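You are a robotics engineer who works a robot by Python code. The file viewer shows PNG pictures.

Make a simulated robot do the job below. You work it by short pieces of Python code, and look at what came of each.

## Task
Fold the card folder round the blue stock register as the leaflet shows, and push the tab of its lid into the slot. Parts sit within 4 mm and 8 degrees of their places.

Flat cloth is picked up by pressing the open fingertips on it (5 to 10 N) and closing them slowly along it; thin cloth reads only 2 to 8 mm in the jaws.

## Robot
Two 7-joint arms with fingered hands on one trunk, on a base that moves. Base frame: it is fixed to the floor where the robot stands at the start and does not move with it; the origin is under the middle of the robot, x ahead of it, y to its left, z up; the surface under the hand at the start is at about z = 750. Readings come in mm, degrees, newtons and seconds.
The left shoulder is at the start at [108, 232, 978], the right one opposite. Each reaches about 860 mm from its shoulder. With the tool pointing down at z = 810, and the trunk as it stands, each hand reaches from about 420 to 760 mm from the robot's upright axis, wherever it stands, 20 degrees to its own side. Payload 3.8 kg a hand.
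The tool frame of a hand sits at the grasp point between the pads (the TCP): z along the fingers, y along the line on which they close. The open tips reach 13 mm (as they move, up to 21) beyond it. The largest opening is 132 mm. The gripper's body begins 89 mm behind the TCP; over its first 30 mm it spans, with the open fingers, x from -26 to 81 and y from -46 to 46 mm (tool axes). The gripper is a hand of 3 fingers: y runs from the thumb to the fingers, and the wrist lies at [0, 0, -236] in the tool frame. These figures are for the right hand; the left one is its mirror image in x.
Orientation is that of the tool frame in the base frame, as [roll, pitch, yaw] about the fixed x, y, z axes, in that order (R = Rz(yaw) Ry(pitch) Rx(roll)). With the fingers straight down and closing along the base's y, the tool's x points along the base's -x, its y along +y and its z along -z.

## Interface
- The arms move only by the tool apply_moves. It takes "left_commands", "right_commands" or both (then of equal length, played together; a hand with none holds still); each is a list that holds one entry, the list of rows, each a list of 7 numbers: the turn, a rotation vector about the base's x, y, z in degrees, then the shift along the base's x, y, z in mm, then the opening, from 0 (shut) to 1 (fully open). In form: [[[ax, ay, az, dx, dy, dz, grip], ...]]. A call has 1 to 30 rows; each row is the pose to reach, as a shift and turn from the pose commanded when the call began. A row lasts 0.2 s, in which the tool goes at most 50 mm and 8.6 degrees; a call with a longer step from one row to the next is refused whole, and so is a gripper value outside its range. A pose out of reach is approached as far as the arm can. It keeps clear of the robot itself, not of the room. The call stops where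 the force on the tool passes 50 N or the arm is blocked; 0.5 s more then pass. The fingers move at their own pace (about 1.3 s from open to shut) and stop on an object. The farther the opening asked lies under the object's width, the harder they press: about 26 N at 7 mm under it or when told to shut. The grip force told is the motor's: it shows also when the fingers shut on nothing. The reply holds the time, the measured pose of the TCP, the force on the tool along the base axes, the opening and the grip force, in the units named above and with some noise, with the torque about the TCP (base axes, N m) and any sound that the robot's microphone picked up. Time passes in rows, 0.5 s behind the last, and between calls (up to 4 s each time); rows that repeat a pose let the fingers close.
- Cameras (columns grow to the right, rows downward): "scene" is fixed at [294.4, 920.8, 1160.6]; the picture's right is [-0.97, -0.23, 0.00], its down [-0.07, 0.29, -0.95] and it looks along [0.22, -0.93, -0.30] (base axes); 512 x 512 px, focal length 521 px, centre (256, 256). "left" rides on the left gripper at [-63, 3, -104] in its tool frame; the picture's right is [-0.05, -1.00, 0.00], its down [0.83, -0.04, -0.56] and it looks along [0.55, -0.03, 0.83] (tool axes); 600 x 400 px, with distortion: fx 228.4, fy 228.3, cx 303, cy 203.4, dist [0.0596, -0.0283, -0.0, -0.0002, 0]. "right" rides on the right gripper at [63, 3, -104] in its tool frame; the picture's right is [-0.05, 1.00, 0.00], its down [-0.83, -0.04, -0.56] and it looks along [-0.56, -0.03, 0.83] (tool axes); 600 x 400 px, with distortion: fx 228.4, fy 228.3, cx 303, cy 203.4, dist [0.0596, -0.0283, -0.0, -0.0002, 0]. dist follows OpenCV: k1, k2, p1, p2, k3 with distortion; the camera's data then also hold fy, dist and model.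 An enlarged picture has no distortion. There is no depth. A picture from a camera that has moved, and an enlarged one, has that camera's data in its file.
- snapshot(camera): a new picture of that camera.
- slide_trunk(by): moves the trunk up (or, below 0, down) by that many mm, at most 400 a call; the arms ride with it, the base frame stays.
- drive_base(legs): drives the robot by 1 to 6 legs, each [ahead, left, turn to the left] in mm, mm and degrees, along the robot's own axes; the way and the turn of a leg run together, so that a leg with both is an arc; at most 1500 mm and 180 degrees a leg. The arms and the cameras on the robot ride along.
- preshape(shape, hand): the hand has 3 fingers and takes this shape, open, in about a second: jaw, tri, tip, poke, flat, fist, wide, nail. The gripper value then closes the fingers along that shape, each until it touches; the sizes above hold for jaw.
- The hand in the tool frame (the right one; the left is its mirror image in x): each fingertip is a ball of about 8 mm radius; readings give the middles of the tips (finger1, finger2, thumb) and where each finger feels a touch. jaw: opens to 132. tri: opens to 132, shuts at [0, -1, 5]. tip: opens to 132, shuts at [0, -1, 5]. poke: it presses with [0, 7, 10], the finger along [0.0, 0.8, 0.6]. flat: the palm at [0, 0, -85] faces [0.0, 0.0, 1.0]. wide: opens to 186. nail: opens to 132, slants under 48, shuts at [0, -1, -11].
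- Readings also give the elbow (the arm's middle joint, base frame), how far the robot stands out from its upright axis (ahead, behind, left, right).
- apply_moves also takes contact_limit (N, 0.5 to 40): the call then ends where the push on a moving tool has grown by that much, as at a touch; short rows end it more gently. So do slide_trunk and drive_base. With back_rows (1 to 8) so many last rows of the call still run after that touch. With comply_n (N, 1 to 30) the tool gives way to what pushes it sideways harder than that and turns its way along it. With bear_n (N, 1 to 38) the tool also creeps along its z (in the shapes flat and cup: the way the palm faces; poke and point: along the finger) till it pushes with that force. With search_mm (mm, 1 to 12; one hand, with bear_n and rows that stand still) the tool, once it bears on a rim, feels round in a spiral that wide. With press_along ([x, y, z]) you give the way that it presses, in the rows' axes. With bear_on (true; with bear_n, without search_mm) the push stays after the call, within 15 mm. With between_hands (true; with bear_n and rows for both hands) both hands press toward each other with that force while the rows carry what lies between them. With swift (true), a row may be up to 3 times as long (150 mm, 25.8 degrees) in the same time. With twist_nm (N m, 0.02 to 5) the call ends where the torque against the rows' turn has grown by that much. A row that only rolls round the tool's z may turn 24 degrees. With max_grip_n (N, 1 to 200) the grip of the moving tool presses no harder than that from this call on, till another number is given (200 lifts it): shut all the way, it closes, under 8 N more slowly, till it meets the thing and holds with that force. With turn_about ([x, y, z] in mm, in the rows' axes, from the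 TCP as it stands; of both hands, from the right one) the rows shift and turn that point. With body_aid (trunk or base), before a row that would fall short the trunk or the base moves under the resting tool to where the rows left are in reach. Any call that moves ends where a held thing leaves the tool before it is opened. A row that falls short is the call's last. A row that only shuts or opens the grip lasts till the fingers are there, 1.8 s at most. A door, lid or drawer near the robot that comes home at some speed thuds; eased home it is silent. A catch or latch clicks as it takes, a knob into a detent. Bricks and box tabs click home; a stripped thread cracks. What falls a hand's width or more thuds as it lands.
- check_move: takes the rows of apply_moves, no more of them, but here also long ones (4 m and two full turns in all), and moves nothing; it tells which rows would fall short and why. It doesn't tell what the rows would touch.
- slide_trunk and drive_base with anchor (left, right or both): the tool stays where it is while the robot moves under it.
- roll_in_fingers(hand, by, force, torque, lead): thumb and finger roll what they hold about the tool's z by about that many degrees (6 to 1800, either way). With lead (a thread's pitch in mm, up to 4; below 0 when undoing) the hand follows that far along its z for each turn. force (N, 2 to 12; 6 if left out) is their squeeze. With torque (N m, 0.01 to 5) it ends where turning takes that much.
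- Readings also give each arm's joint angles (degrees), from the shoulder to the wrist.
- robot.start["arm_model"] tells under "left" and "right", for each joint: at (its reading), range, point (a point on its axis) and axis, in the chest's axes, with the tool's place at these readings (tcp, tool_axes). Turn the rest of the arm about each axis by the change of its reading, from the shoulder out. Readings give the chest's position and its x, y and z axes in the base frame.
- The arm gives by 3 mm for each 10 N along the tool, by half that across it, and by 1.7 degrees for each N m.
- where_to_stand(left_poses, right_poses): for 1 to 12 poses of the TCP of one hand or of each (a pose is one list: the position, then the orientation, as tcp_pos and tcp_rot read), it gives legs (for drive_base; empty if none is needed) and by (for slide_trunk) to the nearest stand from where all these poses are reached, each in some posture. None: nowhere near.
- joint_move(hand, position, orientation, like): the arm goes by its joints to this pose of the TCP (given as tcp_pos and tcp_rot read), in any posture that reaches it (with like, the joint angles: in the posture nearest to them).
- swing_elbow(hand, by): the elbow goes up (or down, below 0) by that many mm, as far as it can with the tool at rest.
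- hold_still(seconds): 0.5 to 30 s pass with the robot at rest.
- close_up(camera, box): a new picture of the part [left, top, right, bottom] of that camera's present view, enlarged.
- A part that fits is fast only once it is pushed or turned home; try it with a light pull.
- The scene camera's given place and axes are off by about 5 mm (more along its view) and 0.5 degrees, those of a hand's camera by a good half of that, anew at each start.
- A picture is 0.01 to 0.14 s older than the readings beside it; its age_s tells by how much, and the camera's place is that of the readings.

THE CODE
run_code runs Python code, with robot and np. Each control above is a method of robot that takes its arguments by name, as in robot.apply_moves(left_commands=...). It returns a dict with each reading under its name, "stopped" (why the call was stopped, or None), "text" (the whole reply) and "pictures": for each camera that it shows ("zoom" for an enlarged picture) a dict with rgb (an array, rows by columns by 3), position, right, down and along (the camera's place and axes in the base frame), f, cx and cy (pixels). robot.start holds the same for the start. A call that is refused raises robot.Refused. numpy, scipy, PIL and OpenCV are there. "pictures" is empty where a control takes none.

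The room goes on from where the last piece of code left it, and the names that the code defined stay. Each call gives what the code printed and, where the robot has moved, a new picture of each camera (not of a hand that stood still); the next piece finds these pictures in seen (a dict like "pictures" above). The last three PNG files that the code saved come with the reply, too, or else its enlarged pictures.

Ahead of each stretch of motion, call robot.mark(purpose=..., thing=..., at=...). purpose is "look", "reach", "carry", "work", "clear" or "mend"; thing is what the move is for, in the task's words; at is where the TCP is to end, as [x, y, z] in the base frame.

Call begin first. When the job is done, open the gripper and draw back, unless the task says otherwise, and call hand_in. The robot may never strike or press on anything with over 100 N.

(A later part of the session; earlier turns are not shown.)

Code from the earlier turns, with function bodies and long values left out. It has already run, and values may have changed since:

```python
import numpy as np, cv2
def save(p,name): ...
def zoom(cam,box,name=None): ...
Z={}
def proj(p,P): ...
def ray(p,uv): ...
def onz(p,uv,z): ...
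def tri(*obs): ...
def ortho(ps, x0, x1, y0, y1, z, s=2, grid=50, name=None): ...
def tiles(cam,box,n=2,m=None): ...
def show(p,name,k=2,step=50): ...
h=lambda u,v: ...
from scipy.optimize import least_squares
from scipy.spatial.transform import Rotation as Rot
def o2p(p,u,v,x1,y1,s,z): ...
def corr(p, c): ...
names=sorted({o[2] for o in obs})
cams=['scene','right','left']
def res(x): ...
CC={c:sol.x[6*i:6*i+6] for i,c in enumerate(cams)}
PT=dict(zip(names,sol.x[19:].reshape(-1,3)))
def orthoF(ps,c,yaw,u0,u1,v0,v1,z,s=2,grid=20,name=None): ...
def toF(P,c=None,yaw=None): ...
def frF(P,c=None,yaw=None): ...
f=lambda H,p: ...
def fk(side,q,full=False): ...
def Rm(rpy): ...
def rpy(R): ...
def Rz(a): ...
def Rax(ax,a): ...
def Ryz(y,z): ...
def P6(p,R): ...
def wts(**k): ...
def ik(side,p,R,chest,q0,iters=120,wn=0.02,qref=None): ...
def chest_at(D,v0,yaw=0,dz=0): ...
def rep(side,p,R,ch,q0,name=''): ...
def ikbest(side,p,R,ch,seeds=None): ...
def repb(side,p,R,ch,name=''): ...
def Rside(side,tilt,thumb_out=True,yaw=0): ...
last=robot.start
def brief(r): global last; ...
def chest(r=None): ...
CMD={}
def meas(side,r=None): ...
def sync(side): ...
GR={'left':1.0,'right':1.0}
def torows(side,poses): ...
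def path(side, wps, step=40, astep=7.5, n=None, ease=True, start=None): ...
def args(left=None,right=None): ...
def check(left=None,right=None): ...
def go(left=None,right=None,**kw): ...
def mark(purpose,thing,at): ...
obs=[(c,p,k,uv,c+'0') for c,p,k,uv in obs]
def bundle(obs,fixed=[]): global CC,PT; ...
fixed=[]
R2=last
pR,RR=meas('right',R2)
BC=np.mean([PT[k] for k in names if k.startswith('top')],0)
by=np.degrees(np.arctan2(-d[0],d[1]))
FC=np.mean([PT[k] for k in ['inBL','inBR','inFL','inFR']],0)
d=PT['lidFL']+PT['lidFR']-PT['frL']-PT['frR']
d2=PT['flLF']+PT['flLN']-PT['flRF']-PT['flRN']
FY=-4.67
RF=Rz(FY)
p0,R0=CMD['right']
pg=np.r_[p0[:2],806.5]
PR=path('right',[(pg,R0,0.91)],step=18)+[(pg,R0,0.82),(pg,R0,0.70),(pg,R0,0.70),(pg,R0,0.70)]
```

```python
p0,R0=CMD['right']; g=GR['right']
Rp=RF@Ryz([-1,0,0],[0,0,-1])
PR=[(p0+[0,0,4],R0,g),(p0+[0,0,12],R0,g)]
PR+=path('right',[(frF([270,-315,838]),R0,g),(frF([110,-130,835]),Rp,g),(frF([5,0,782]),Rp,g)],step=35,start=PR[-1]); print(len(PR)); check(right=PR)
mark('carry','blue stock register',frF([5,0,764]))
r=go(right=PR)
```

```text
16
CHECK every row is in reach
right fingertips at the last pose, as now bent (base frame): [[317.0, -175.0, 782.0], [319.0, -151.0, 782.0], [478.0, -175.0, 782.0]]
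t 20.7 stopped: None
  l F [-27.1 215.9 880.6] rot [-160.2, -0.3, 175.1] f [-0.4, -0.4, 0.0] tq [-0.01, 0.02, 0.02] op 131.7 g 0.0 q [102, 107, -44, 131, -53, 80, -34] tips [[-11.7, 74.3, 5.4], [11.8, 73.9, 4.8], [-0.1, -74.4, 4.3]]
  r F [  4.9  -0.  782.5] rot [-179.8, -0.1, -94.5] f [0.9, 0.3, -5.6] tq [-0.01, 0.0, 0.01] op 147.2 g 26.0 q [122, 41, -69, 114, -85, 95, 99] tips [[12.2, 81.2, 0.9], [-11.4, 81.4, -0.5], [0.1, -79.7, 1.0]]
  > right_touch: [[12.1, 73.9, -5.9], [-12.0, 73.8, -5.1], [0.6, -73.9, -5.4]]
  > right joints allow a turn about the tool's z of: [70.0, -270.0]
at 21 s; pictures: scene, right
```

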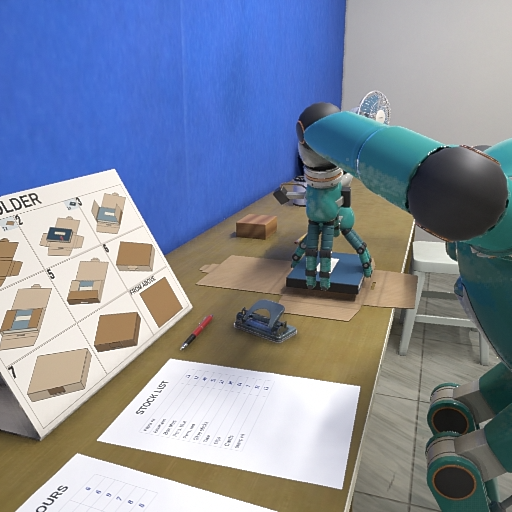

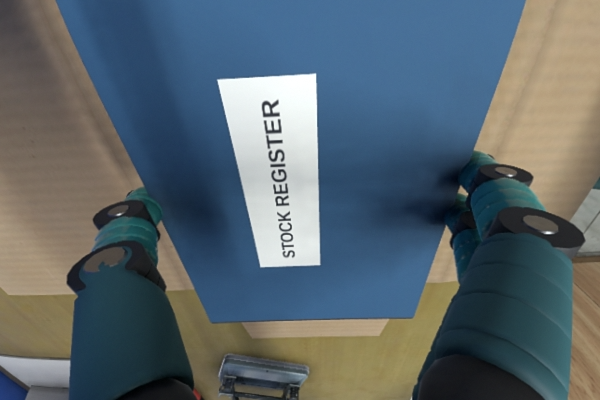

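```python
S3=dict(seen); R3=last
S3['left']=robot.snapshot(camera='left')['pictures']['left']
Z['l5']=zoom('left',[265,0,535,200]); show(Z['l5'],'a.png')
Z['r5']=zoom('right',[150,50,480,350]); show(Z['r5'],'b.png')
Z['s6']=zoom('scene',[275,235,380,340]); show(Z['s6'],'c.png')
```

```text
at 21 s; pictures: a.png, b.png, c.png
```

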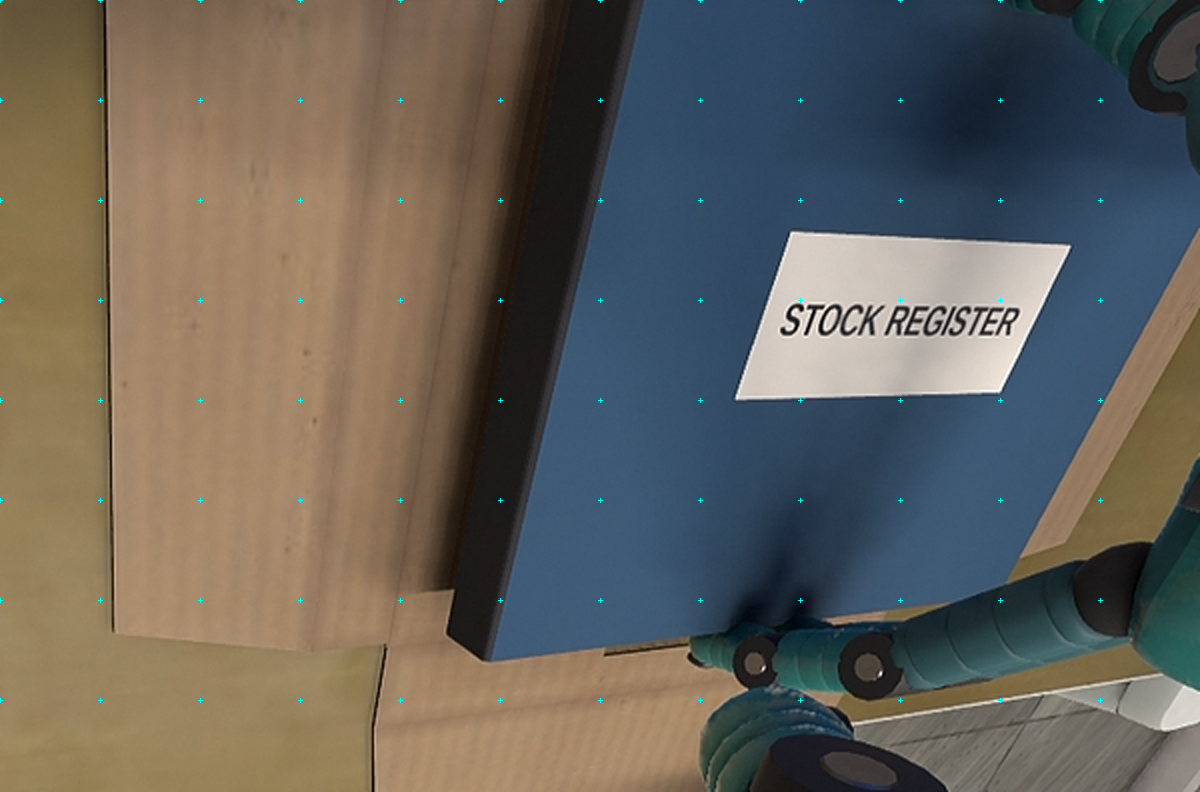

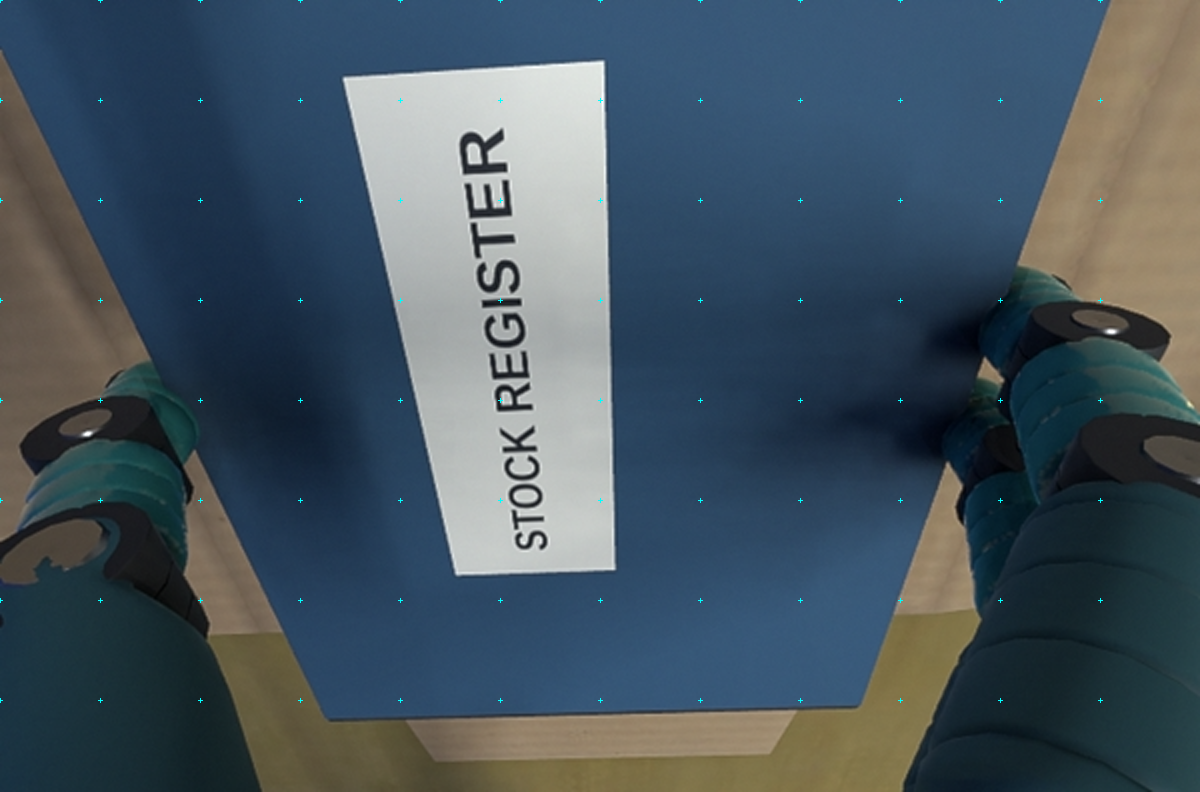

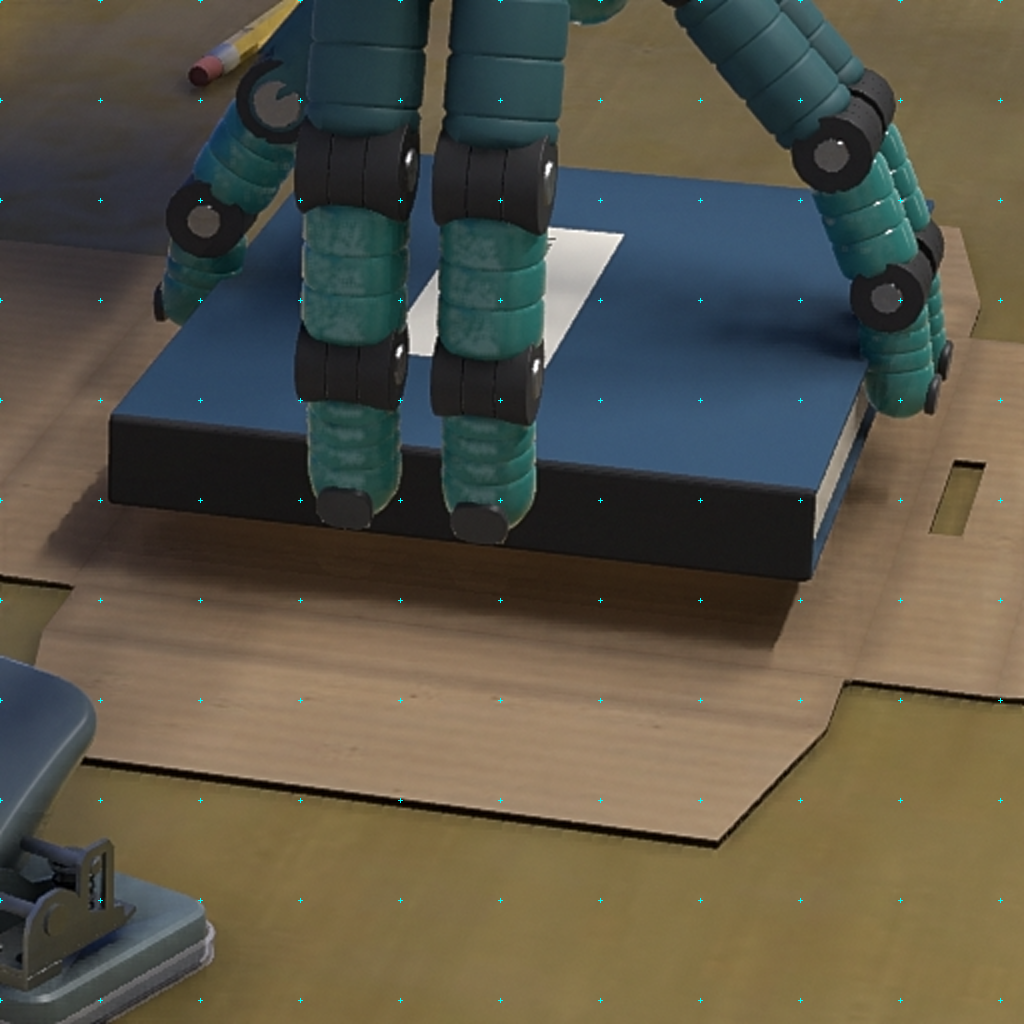

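```python
BM={k:Rz(-by)@(PT[k]-BC) for k in names if k[:3] in('top','lab','bot')}; BM['bot far-left']=np.array([73.7,104.5,-19])
ob=[('left',Z['l5'],k,uv) for k,uv in {'lab fl':(791,232),'lab fr':(1071,245),'lab nr':(1000,392),'lab nl':(736,400),'top near-left':(486,661),'bot near-left':(446,635)}.items()]
ob+=[('right',Z['r5'],k,uv) for k,uv in {'lab fr':(343,78),'lab nr':(604,61),'lab nl':(615,569),'lab fl':(456,575),'top far-left':(329,721),'top near-left':(858,708)}.items()]
ob+=[('scene',Z['s6'],k,uv) for k,uv in {'top far-left':(110,415),'top near-left':(815,491),'bot near-left':(811,580),'bot far-left':(108,501),'lab nr':(624,234)}.items()]
def fitbook(ob,x0):
    def res(x):
        R=Rot.from_rotvec(np.radians(x[3:])).as_matrix()
        return np.concatenate([(proj(corr(p,CC[c]),frF(x[:3]+R@BM[k]))-np.array(h(*uv)))/p['f']*np.linalg.norm(frF(x[:3])-p['position']) for c,p,k,uv in ob])
    s=least_squares(res,x0); return s.x.round(2),np.abs(s.fun).max().round(1)
print(fitbook(ob,[5,0,790,0,0,0]))
for c in cams: print(c,fitbook([o for o in ob if o[0]==c],[5,0,790,0,0,0]))
for c,p,pts in [('left',Z['l5'],[(115,632),(387,645),(1066,543)]),('right',Z['r5'],[(435,761),(770,754)]),('scene',Z['s6'],[(718,841),(846,680),(74,586),(960,228)])]:
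    print(c,[toF(onz(corr(p,CC[c]),h(*uv),752.2)).round(1) for uv in pts])
```

```text
(array([ 2.3400e+00, -2.1600e+00,  7.8774e+02,  4.1000e-01,  1.1000e-01,
       -5.0000e-02]), np.float64(1.1))
scene (array([1.9700e+00, 1.2700e+00, 7.8855e+02, 4.6000e-01, 1.0000e-01,
       2.0000e-02]), np.float64(0.4))
right (array([ 2.9800e+00, -2.2400e+00,  7.8806e+02,  5.5000e-01,  1.3000e-01,
        3.0000e-02]), np.float64(0.3))
left (array([ 1.7900e+00, -3.1400e+00,  7.8721e+02,  3.8000e-01,  1.5000e-01,
       -1.6000e-01]), np.float64(0.6))
left [array([-68.2, 195.3, 752.2]), array([-81.1, 110.1, 752.2]), array([ -69.9, -197.8,  752.2])]
right [array([ 69.4, 198.6, 752.2]), array([-68.9, 198.9, 752.2])]
scene [array([-68.2, 196.7, 752.2]), array([-80.6, 111.7, 752.2]), array([ 81.2, 111.8, 752.2]), array([ -68.6, -195.8,  752.2])]
at 21 s; pictures: none, as the robot has not moved
```

```python
p0,R0=CMD['right']; g=GR['right']; R1_=Rax(RF[:,0],-0.4)@R0
p1=p0+RF@[3.0,2.0,-11]
PR=[(p0+RF@[1.8,1.2,-5],R1_,g),(p1,R1_,g)]+[(p1+[0,0,-2*i],R1_,g) for i in range(1,6)]
mark('carry','blue stock register',p1+[0,0,-6])
r=go(right=PR,contact_limit=5)
Z['l6']=zoom('left',[265,0,535,200]); show(Z['l6'],'a.png')
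Z['s6']=zoom('scene',[275,235,380,340]); show(Z['s6'],'c.png')
```

```text
t 22.8 stopped: stopped in row 7 (right hand): the force on the tool changed by as much as was asked; the commanded pose now lies on the row's line, as far along as the tool got
  l F [-27.2 215.9 880.6] rot [-160.2, -0.3, 175.1] f [-0.9, 0.1, 0.1] tq [-0.01, -0.01, 0.03] op 131.7 g 0.0 q [102, 107, -44, 131, -53, 80, -34] tips [[-11.7, 74.3, 5.4], [11.8, 73.9, 4.8], [-0.1, -74.4, 4.3]]
  r F [  8.4   1.  766.2] rot [-179.8, -0.5, -94.4] f [0.1, -0.2, -5.0] tq [-0.03, 0.0, 0.04] op 147.5 g 26.0 q [121, 40, -70, 113, -87, 94, 99] tips [[11.8, 80.9, -0.4], [-11.4, 81.4, -0.5], [0.1, -79.7, 1.0]]
  > right_touch: [[12.0, 74.6, -5.8], [-11.7, 74.1, -6.1], [-0.3, -74.0, -5.6]]
  > right joints allow a turn about the tool's z of: [70.0, -270.0]
  > stopped in row 7 (right hand): the force on the tool changed by as much as was asked; the commanded pose now lies on the row's line, as far along as the tool got
at 23 s; pictures: scene, right, a.png, c.png
```

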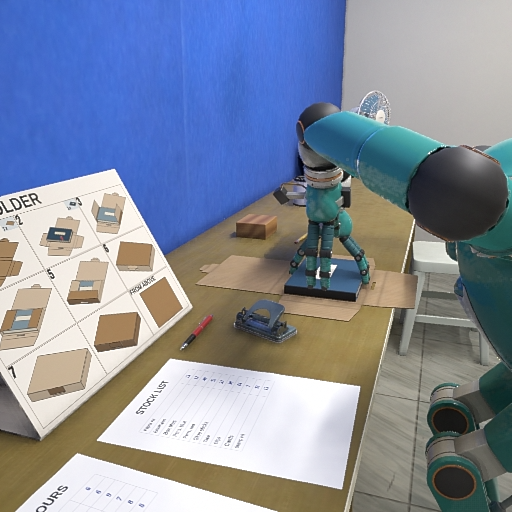

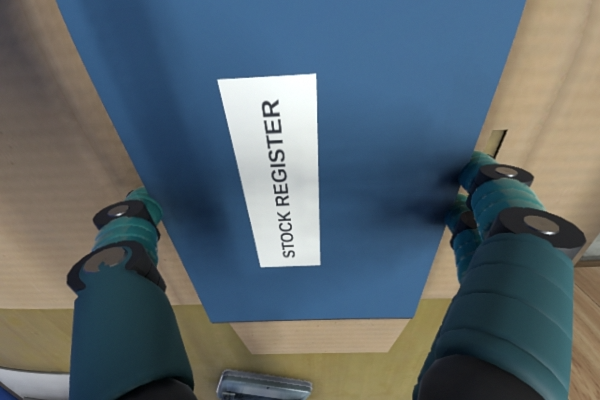

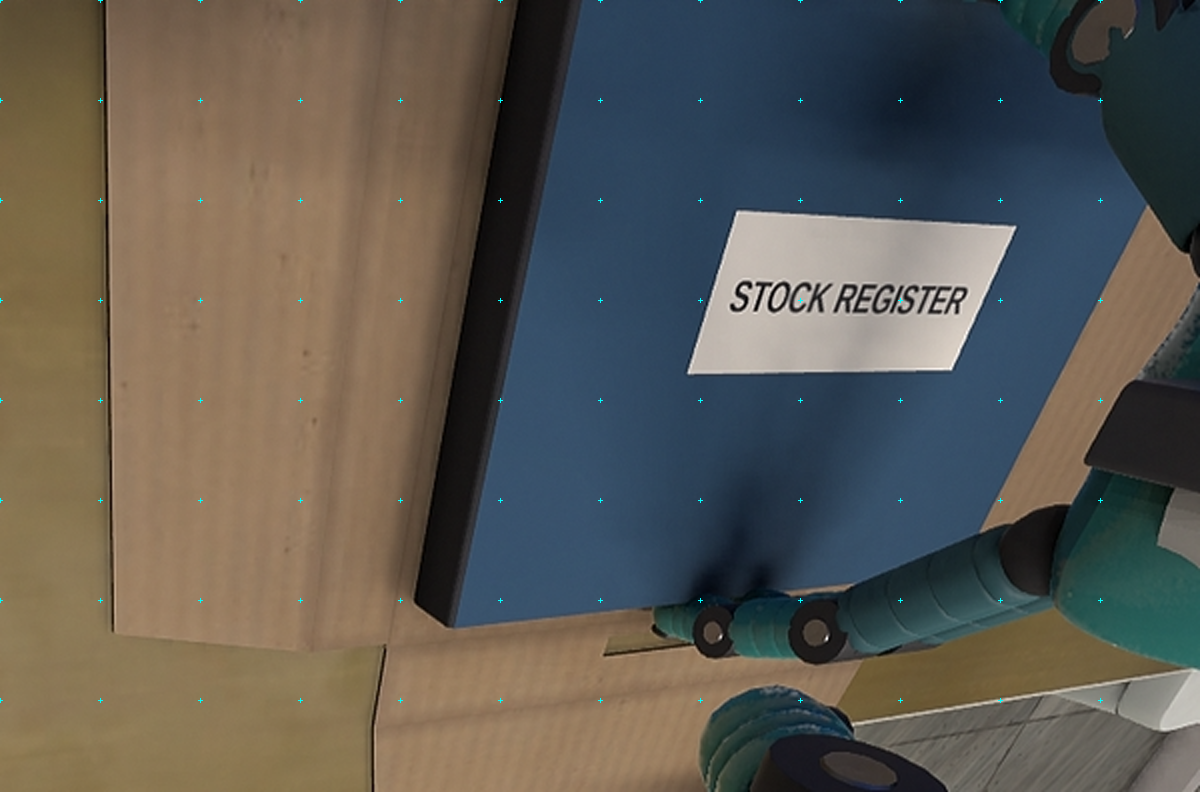

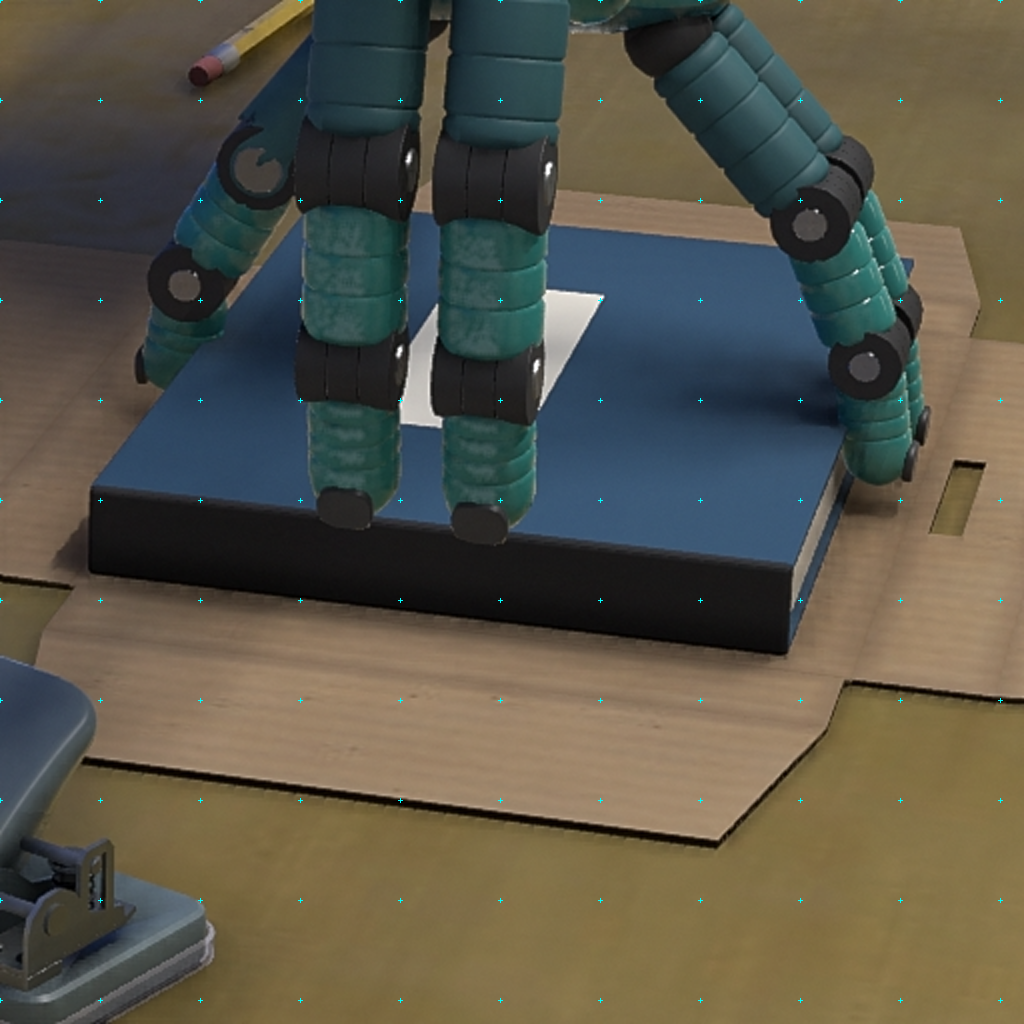

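```python
print(toF(onz(corr(Z['l6'],CC['left']),h(414,600),752.5)).round(1),toF(onz(corr(Z['l6'],CC['left']),h(516,0),752.5)).round(1), 'crease',toF(onz(corr(Z['l6'],CC['left']),h(493,0),752.2)).round(1),toF(onz(corr(Z['l6'],CC['left']),h(398,590),752.2)).round(1))
print([toF(onz(corr(Z['s6'],CC['scene']),h(*uv),752.4)).round(1) for uv in [(787,654),(90,572)]])
ob=[('left',Z['l6'],k,uv) for k,uv in {'lab fl':(737,211),'lab fr':(1016,226),'lab nr':(952,369),'lab nl':(687,374),'top near-left':(451,628),'bot near-left':(414,600)}.items()]
ob+=[('scene',Z['s6'],k,uv) for k,uv in {'top far-left':(91,486),'top near-left':(792,566),'bot near-left':(787,654),'bot far-left':(89,572),'lab nr':(603,296),'top near-right':(914,259)}.items()]
for c in ['left','scene']: print(c,fitbook([o for o in ob if o[0]==c],[5,0,790,0,0,0]))
```

```text
[-67.3 103.5 752.5] [ 68.8 104.5 752.5] crease [ 68.3 110.  752.2] [-63.8 109.4 752.2]
[array([-67.4, 102.3, 752.4]), array([ 80. , 103.5, 752.4])]
left (array([ 5.2300e+00, -1.5900e+00,  7.7146e+02, -1.9000e-01, -1.7000e-01,
       -1.0000e-02]), np.float64(0.5))
scene (array([ 6.2000e+00,  1.2100e+00,  7.7262e+02,  5.0000e-02, -6.0000e-02,
        2.5000e-01]), np.float64(0.5))
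at 23 s; pictures: none, as the robot has not moved
```

```python
p0,R0=CMD['right']; g=GR['right']; p1=p0+RF@[-0.6,0,-1.2]
mark('clear','blue stock register',p1+[0,0,60])
PR=[(p1,R0,g),(p1,R0,0.92),(p1,R0,0.92),(p1+[0,0,8],R0,0.92)]
PR+=path('right',[(p1+RF@[0,-25,45],R0,0.92),(p1+RF@[0,-90,70],R0,0.92)],start=PR[-1],step=30)
r=go(right=PR)
mark('reach','right side flap of the card folder',frF([-20,-205,765]))
r=robot.preshape(shape='poke',hand='right'); brief(r)
Z['s6']=zoom('scene',[265,180,380,295]); show(Z['s6'],'c.png')
```

```text
t 25.8 stopped: None
  l F [-27.4 215.8 880.7] rot [-160.0, -0.2, 175.1] f [0.6, 0.5, -0.1] tq [-0.07, -0.03, -0.01] op 131.7 g 0.1 q [102, 107, -44, 131, -53, 80, -34] tips [[-11.7, 74.3, 5.4], [11.8, 73.9, 4.8], [-0.1, -74.4, 4.3]]
  r F [  5.2 -88.6 834. ] rot [-179.7, -0.3, -94.4] f [-0.5, -0.4, -0.3] tq [0.0, -0.02, 0.0] op 168.5 g 0.1 q [122, 57, -62, 122, -77, 100, 94] tips [[12.1, 93.2, -7.0], [-11.7, 93.0, -6.8], [0.2, -95.3, -8.6]]
  > right joints allow a turn about the tool's z of: [80.0, -260.0]
t 27.4 stopped: None
  l F [-27.3 215.9 880.7] rot [-160.1, -0.1, 175.0] f [0.5, 0.4, -0.1] tq [-0.02, -0.01, 0.0] op 131.7 g 0.0 q [102, 107, -44, 131, -53, 80, -34] tips [[-11.7, 74.3, 5.4], [11.8, 73.9, 4.8], [-0.1, -74.4, 4.3]]
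  r F [  6.4 -88.  833.3] rot [-179.7, -0.5, -94.4] f [0.7, 0.3, 0.0] tq [-0.01, 0.01, -0.01] op 0.0 g 0.1 q [122, 57, -62, 122, -77, 100, 94] tips [[11.9, 17.1, -17.6], [-12.0, 16.2, -18.1], [-0.2, 28.4, -13.9]]
at 27 s; pictures: scene, right, c.png
```

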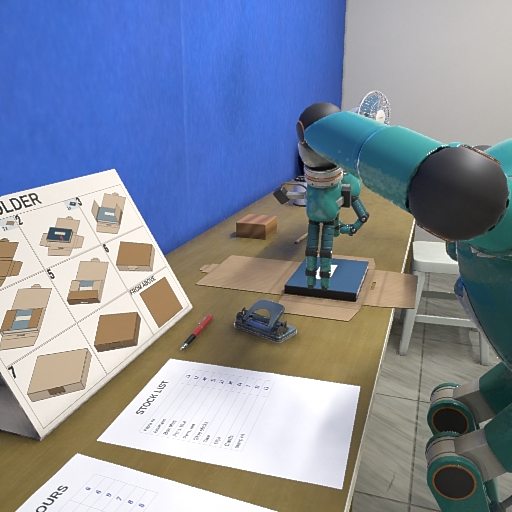

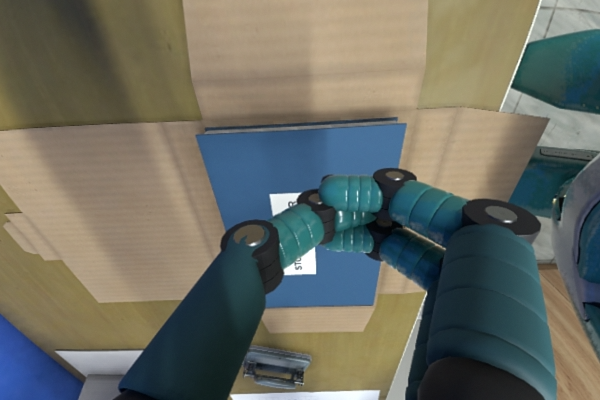

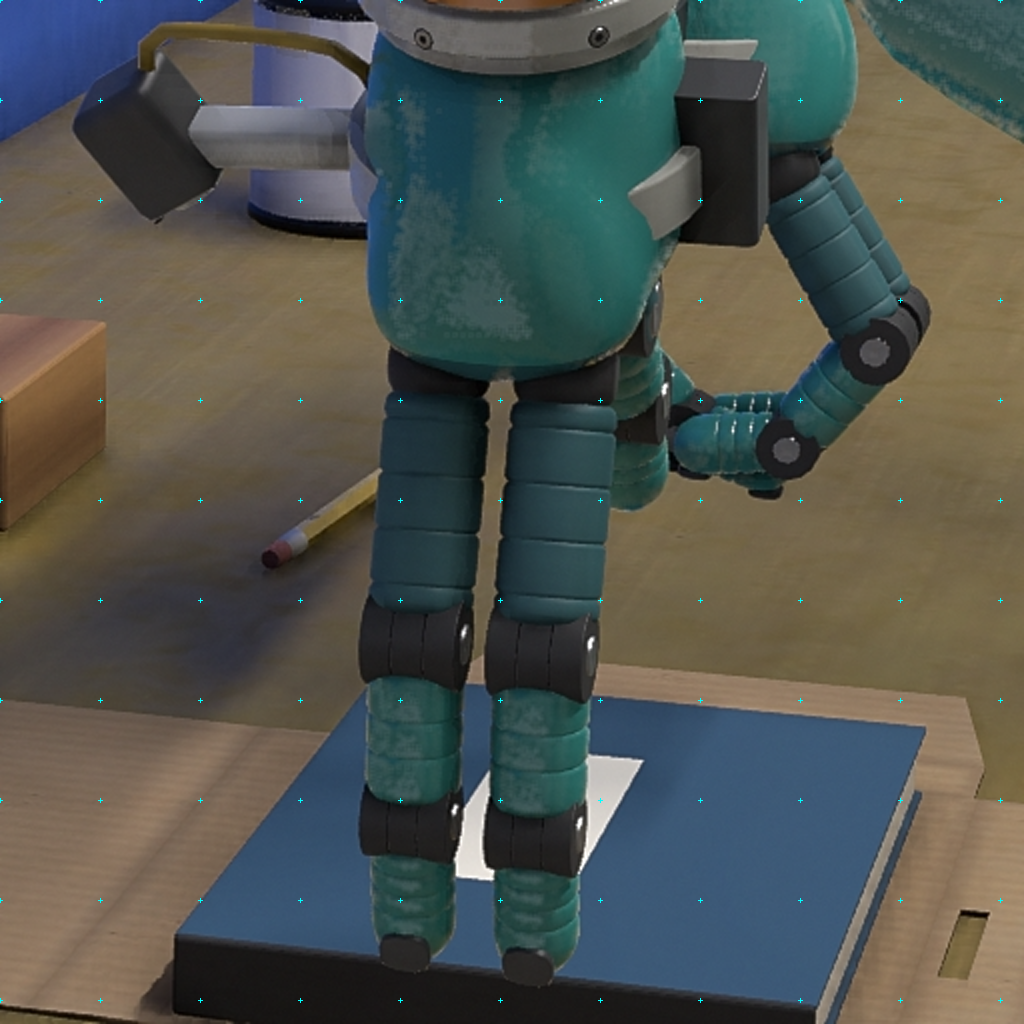

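```python
print(r['text'])
r2=robot.check_move(right_commands=[[[0,0,0,0,0,0,1.0]]]); print(r2['text'])
z=zoom('right',[200,130,560,370]); show(z,'a.png',step=1000)
z=zoom('left',[400,40,600,200]); show(z,'b.png',step=1000)
```

```text
clock: 27.4
left_tcp_pos: [384.2, 48.0, 880.7]
left_tcp_rot: [-160.1, -0.1, 175.0]
left_contact_force: [0.5, 0.4, -0.1]
left_ft_torque: [-0.02, -0.01, 0.0]
left_opening: 131.7
left_grip_force: 0.0
left_shape: jaw
left_fingertips: [[-11.7, 74.3, 5.4], [11.8, 73.9, 4.8], [-0.1, -74.4, 4.3]]
left_joint angles: [102.4, 107.2, -44.3, 131.4, -53.2, 80.2, -34.5]
left_elbow: [224.2, 371.0, 1055.5]
right_tcp_pos: [393.1, -257.6, 833.3]
right_tcp_rot: [-179.7, -0.5, -94.4]
right_contact_force: [0.7, 0.3, 0.0]
right_ft_torque: [-0.01, 0.01, -0.01]
right_opening: 0.0
right_grip_force: 0.1
right_shape: poke
right_fingertips: [[11.9, 17.1, -17.6], [-12.0, 16.2, -18.1], [-0.2, 28.4, -13.9]]
right_joint angles: [121.9, 56.8, -61.6, 121.8, -77.0, 100.0, 93.6]
right_elbow: [359.4, -547.6, 1015.3]
trunk travel left (down, up): [-265.0, 217.0]
robot x, y, heading: [-9.5, -148.7, -5.1]
stands out: [478.0, 296.0, 608.0, 431.0]
chest position: [51.8, -150.9, 970.0]
chest axes: [[0.8209, -0.0727, -0.5665], [0.0882, 0.9961, 0.0], [0.5643, -0.05, 0.8241]]
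every row is in reach
right fingertips at the last pose, as now bent (base frame): [[376.0, -268.0, 853.0], [379.0, -244.0, 853.0], [366.0, -255.0, 849.0]]
at 27 s; pictures: scene, a.png, b.png
```

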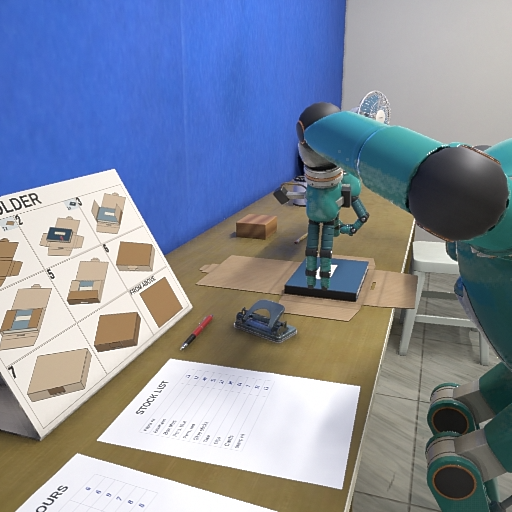

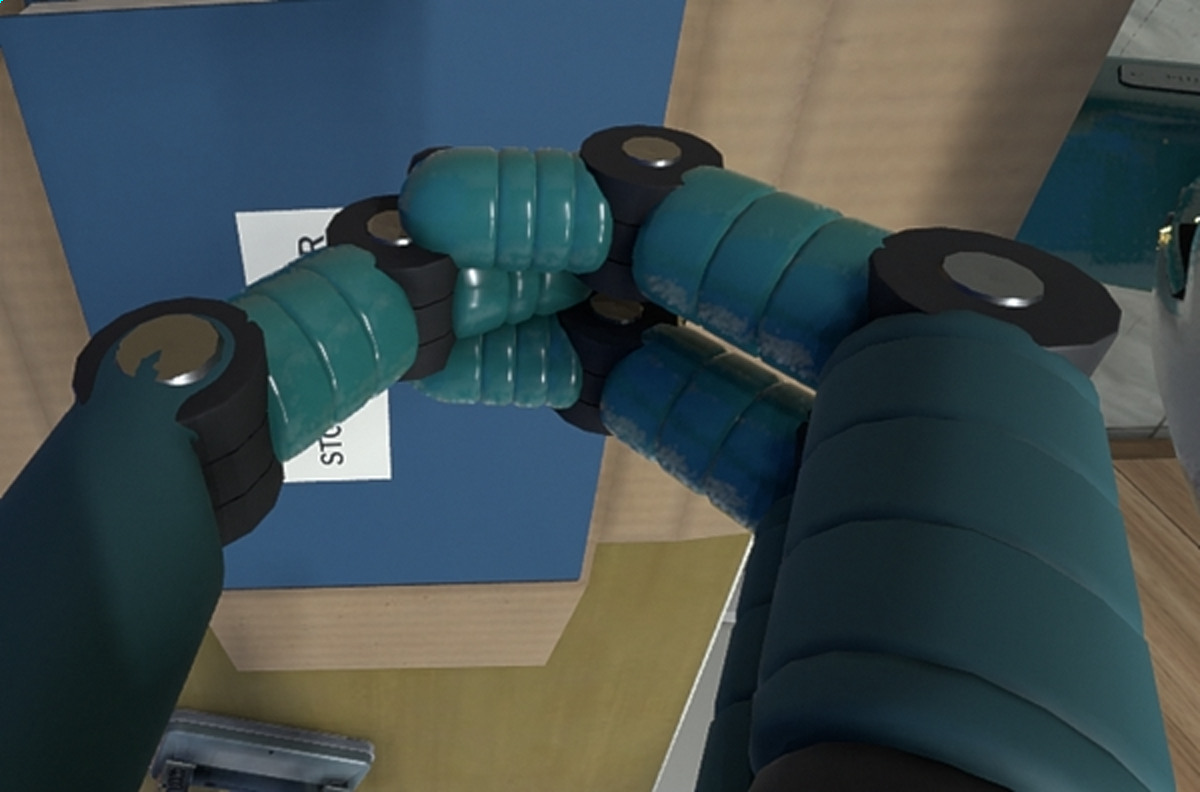

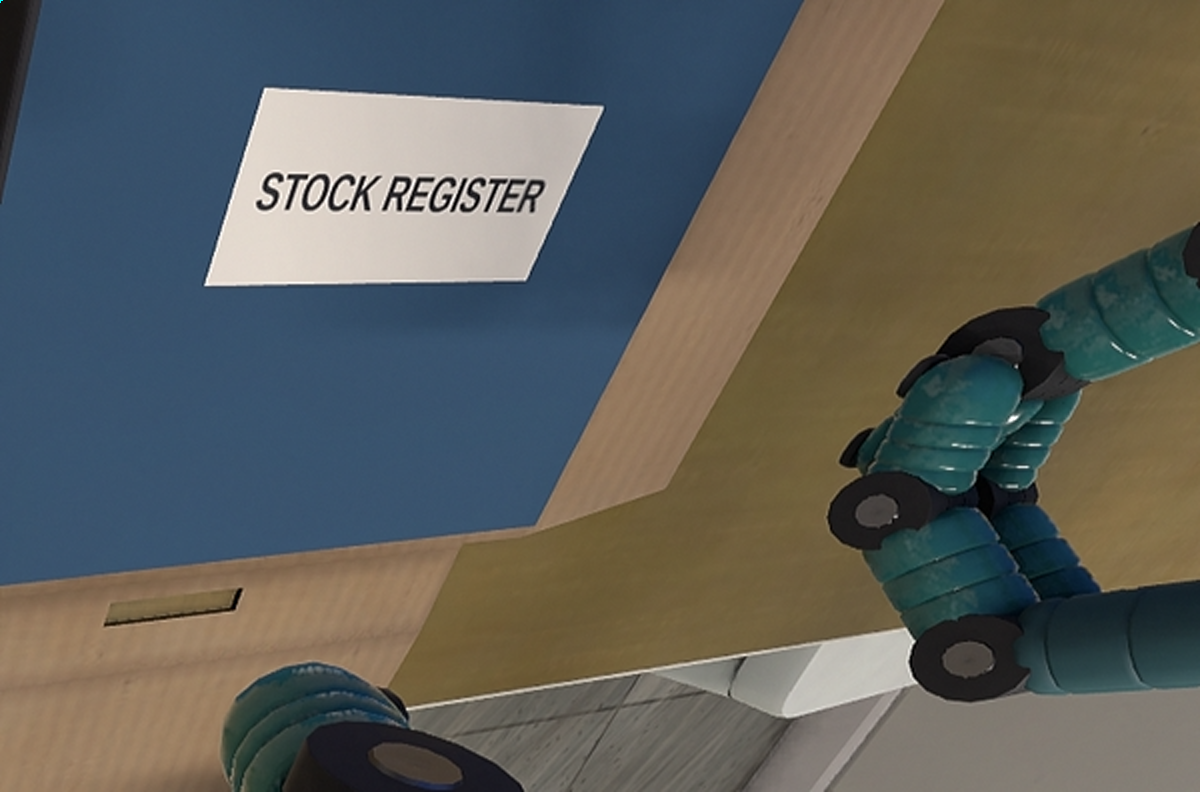

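```python
ch=chest_at(475,0)
def Rfront(tilt,yaw=0,fingers_near=True):
    t=np.radians(tilt); z=[np.sin(t),0,-np.cos(t)]; y=np.array([np.cos(t),0,np.sin(t)])
    return RF@Rz(yaw)@Ryz(-y if fingers_near else y,z)
for s,sg in (('right',-1),('left',1)):
    repb(s,frF([0,sg*175,757]),Rside(s,12,False),ch,'side')
    repb(s,frF([0,sg*65,785]),Rside(s,20,False),ch,'in')
    repb(s,frF([220,sg*85,757]),Rside(s,12,False),ch,'lid')
    repb(s,frF([-137,sg*50,740]),Rfront(20),ch,'front')
    repb(s,frF([-75,0,760]),Rfront(20),ch,'tab')
mark('reach','side flaps of the card folder',frF([0,-180,790]))
r=robot.preshape(shape='nail',hand='right'); GR['right']=1.0
r=robot.preshape(shape='nail',hand='left'); brief(r)
x,y,hd=r['robot x, y, heading']; d=Rz(-hd)@(frF([-475,0,0])-[x,y,0]); print(d)
r=robot.drive_base(legs=[[float(d[0]),float(d[1]),0.0]]); brief(r); sync('left'); sync('right'); print(toF(r['robot x, y, heading']))
```

```text
side    r e=0,0 q=[105.  80. -64. 119. -81.  79. -26.] marg=25(J4) elbowF=[-155. -480.  986.]
in      r e=0,0 q=[113.  68. -66. 117. -80.  74. -15.] marg=27(J4) elbowF=[-104. -426.  987.]
lid     r e=0,0 q=[121.  40. -74.  47. -80.  85. -56.] marg=30(J6) elbowF=[ -43. -276.  979.]
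front   r e=12,3 q=[ 107.   39.  -63.  144. -107.  115.  125.] marg=0(J4) elbowF=[ -52. -294.  906.]
tab     r e=0,0 q=[ 132.   42.  -84.  131. -102.   88.  119.] marg=13(J4) elbowF=[ -49. -274. 1036.]
side    l e=0,0 q=[105.  80. -64. 119. -81.  79. -26.] marg=25(J4) elbowF=[-154.  481.  986.]
in      l e=0,0 q=[113.  67. -66. 117. -80.  74. -15.] marg=27(J4) elbowF=[-103.  426.  987.]
lid     l e=0,0 q=[121.  40. -74.  47. -80.  85. -56.] marg=30(J6) elbowF=[-43. 276. 980.]
front   l e=12,3 q=[ 107.   39.  -64.  144. -107.  115.  125.] marg=0(J4) elbowF=[-52. 293. 906.]
tab     l e=0,0 q=[ 132.   42.  -84.  131. -102.   88.  119.] marg=13(J4) elbowF=[ -49.  274. 1037.]
t 29.2 stopped: None
  l F [-27.3 215.9 880.7] rot [-160.1, -0.1, 175.0] f [0.9, -0.7, -0.4] tq [0.02, 0.04, -0.01] op 131.7 g 0.1 q [102, 107, -44, 131, -53, 80, -34] tips [[-11.7, 74.3, 5.4], [11.8, 73.9, 4.8], [-0.1, -74.4, 4.3]]
  r F [  6.4 -88.  833.3] rot [-179.7, -0.5, -94.4] f [-0.4, 0.0, 0.4] tq [0.01, 0.0, 0.0] op 132.1 g 0.0 q [122, 57, -62, 122, -77, 100, 94] tips [[11.5, 73.2, 6.6], [-11.4, 74.0, 5.0], [0.2, -75.0, 3.5]]
[-71.38956618  11.71090107   0.        ]
t 30.5 stopped: None
  l F [-96.1 225.9 880.2] rot [-160.0, 0.0, 174.9] f [-0.1, -0.3, 0.6] tq [0.0, -0.02, -0.01] op 131.7 g 0.1 q [102, 107, -44, 131, -53, 80, -34] tips [[-11.7, 74.3, 5.4], [11.8, 73.9, 4.8], [-0.1, -74.4, 4.3]]
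  r F [-65.2 -77.  834.5] rot [-179.6, -0.5, -94.7] f [-0.1, -0.7, -0.9] tq [-0.01, -0.04, 0.01] op 132.1 g 0.0 q [122, 57, -62, 122, -77, 100, 94] tips [[11.5, 73.2, 6.6], [-11.4, 74.0, 5.0], [0.2, -75.0, 3.5]]
[-473.12116773    1.14610949   -5.5       ]
at 31 s; pictures: scene, right, left
```

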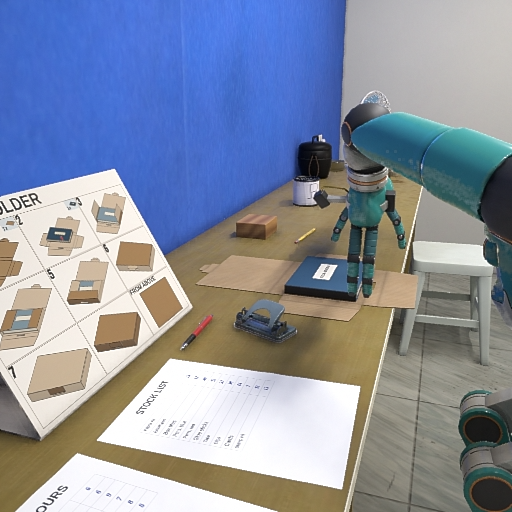

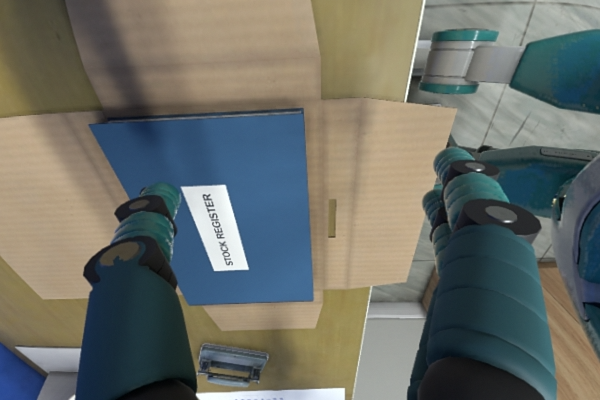

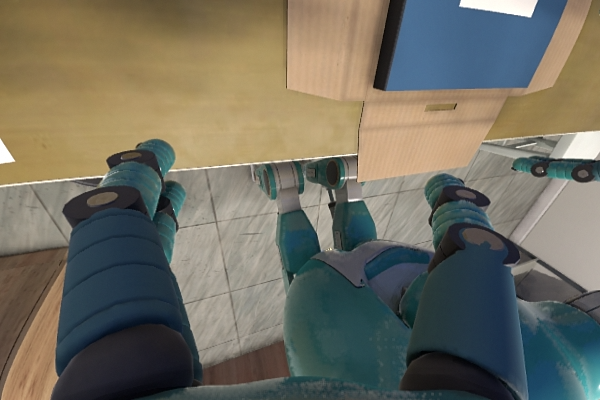

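```python
G48=0.345
PR=path('right',[(frF([0,-178,785]),Rside('right',12,False),G48)]); PL=path('left',[(frF([0,178,785]),Rside('left',12,False),G48)],n=len(PR))
print(len(PR)); check(left=PL,right=PR)
mark('reach','side flaps of the card folder',PR[-1][0])
r=go(left=PL,right=PR)
z=zoom('right',[150,100,500,340]); show(z,'a.png',step=1000)
z=zoom('left',[100,100,450,340]); show(z,'b.png',step=1000)
z=zoom('scene',[270,215,380,325]); show(z,'c.png',step=1000)
```

```text
14
CHECK every row is in reach
left fingertips at the last pose, as now bent (base frame): [[426.0, 78.0, 765.0], [402.0, 80.0, 765.0], [402.0, -66.0, 797.0]]
right fingertips at the last pose, as now bent (base frame): [[386.0, -418.0, 763.0], [362.0, -417.0, 764.0], [386.0, -273.0, 796.0]]
t 33.8 stopped: None
  l F [-3.000e-01  1.767e+02  7.856e+02] rot [-167.8, -0.3, 175.1] f [-0.3, -0.5, -1.0] tq [0.02, 0.01, -0.02] op 48.9 g 8.4 q [101, 80, -54, 118, -79, 85, -26] tips [[-11.9, 30.9, -11.3], [11.3, 30.5, -10.3], [0.2, -32.7, -11.6]]
  r F [   1.7 -179.3  783.9] rot [-168.1, -0.2, -4.5] f [-0.3, 0.4, 0.7] tq [0.0, -0.01, 0.0] op 48.2 g 0.8 q [99, 77, -51, 117, -81, 87, -26] tips [[12.0, 31.0, -9.6], [-12.4, 31.4, -11.3], [-0.7, -32.6, -11.1]]
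  > left joints allow a turn about the tool's z of: [140.0, -200.0]
  > right joints allow a turn about the tool's z of: [200.0, -140.0]
at 34 s; pictures: scene, right, left, a.png, b.png, c.png
```

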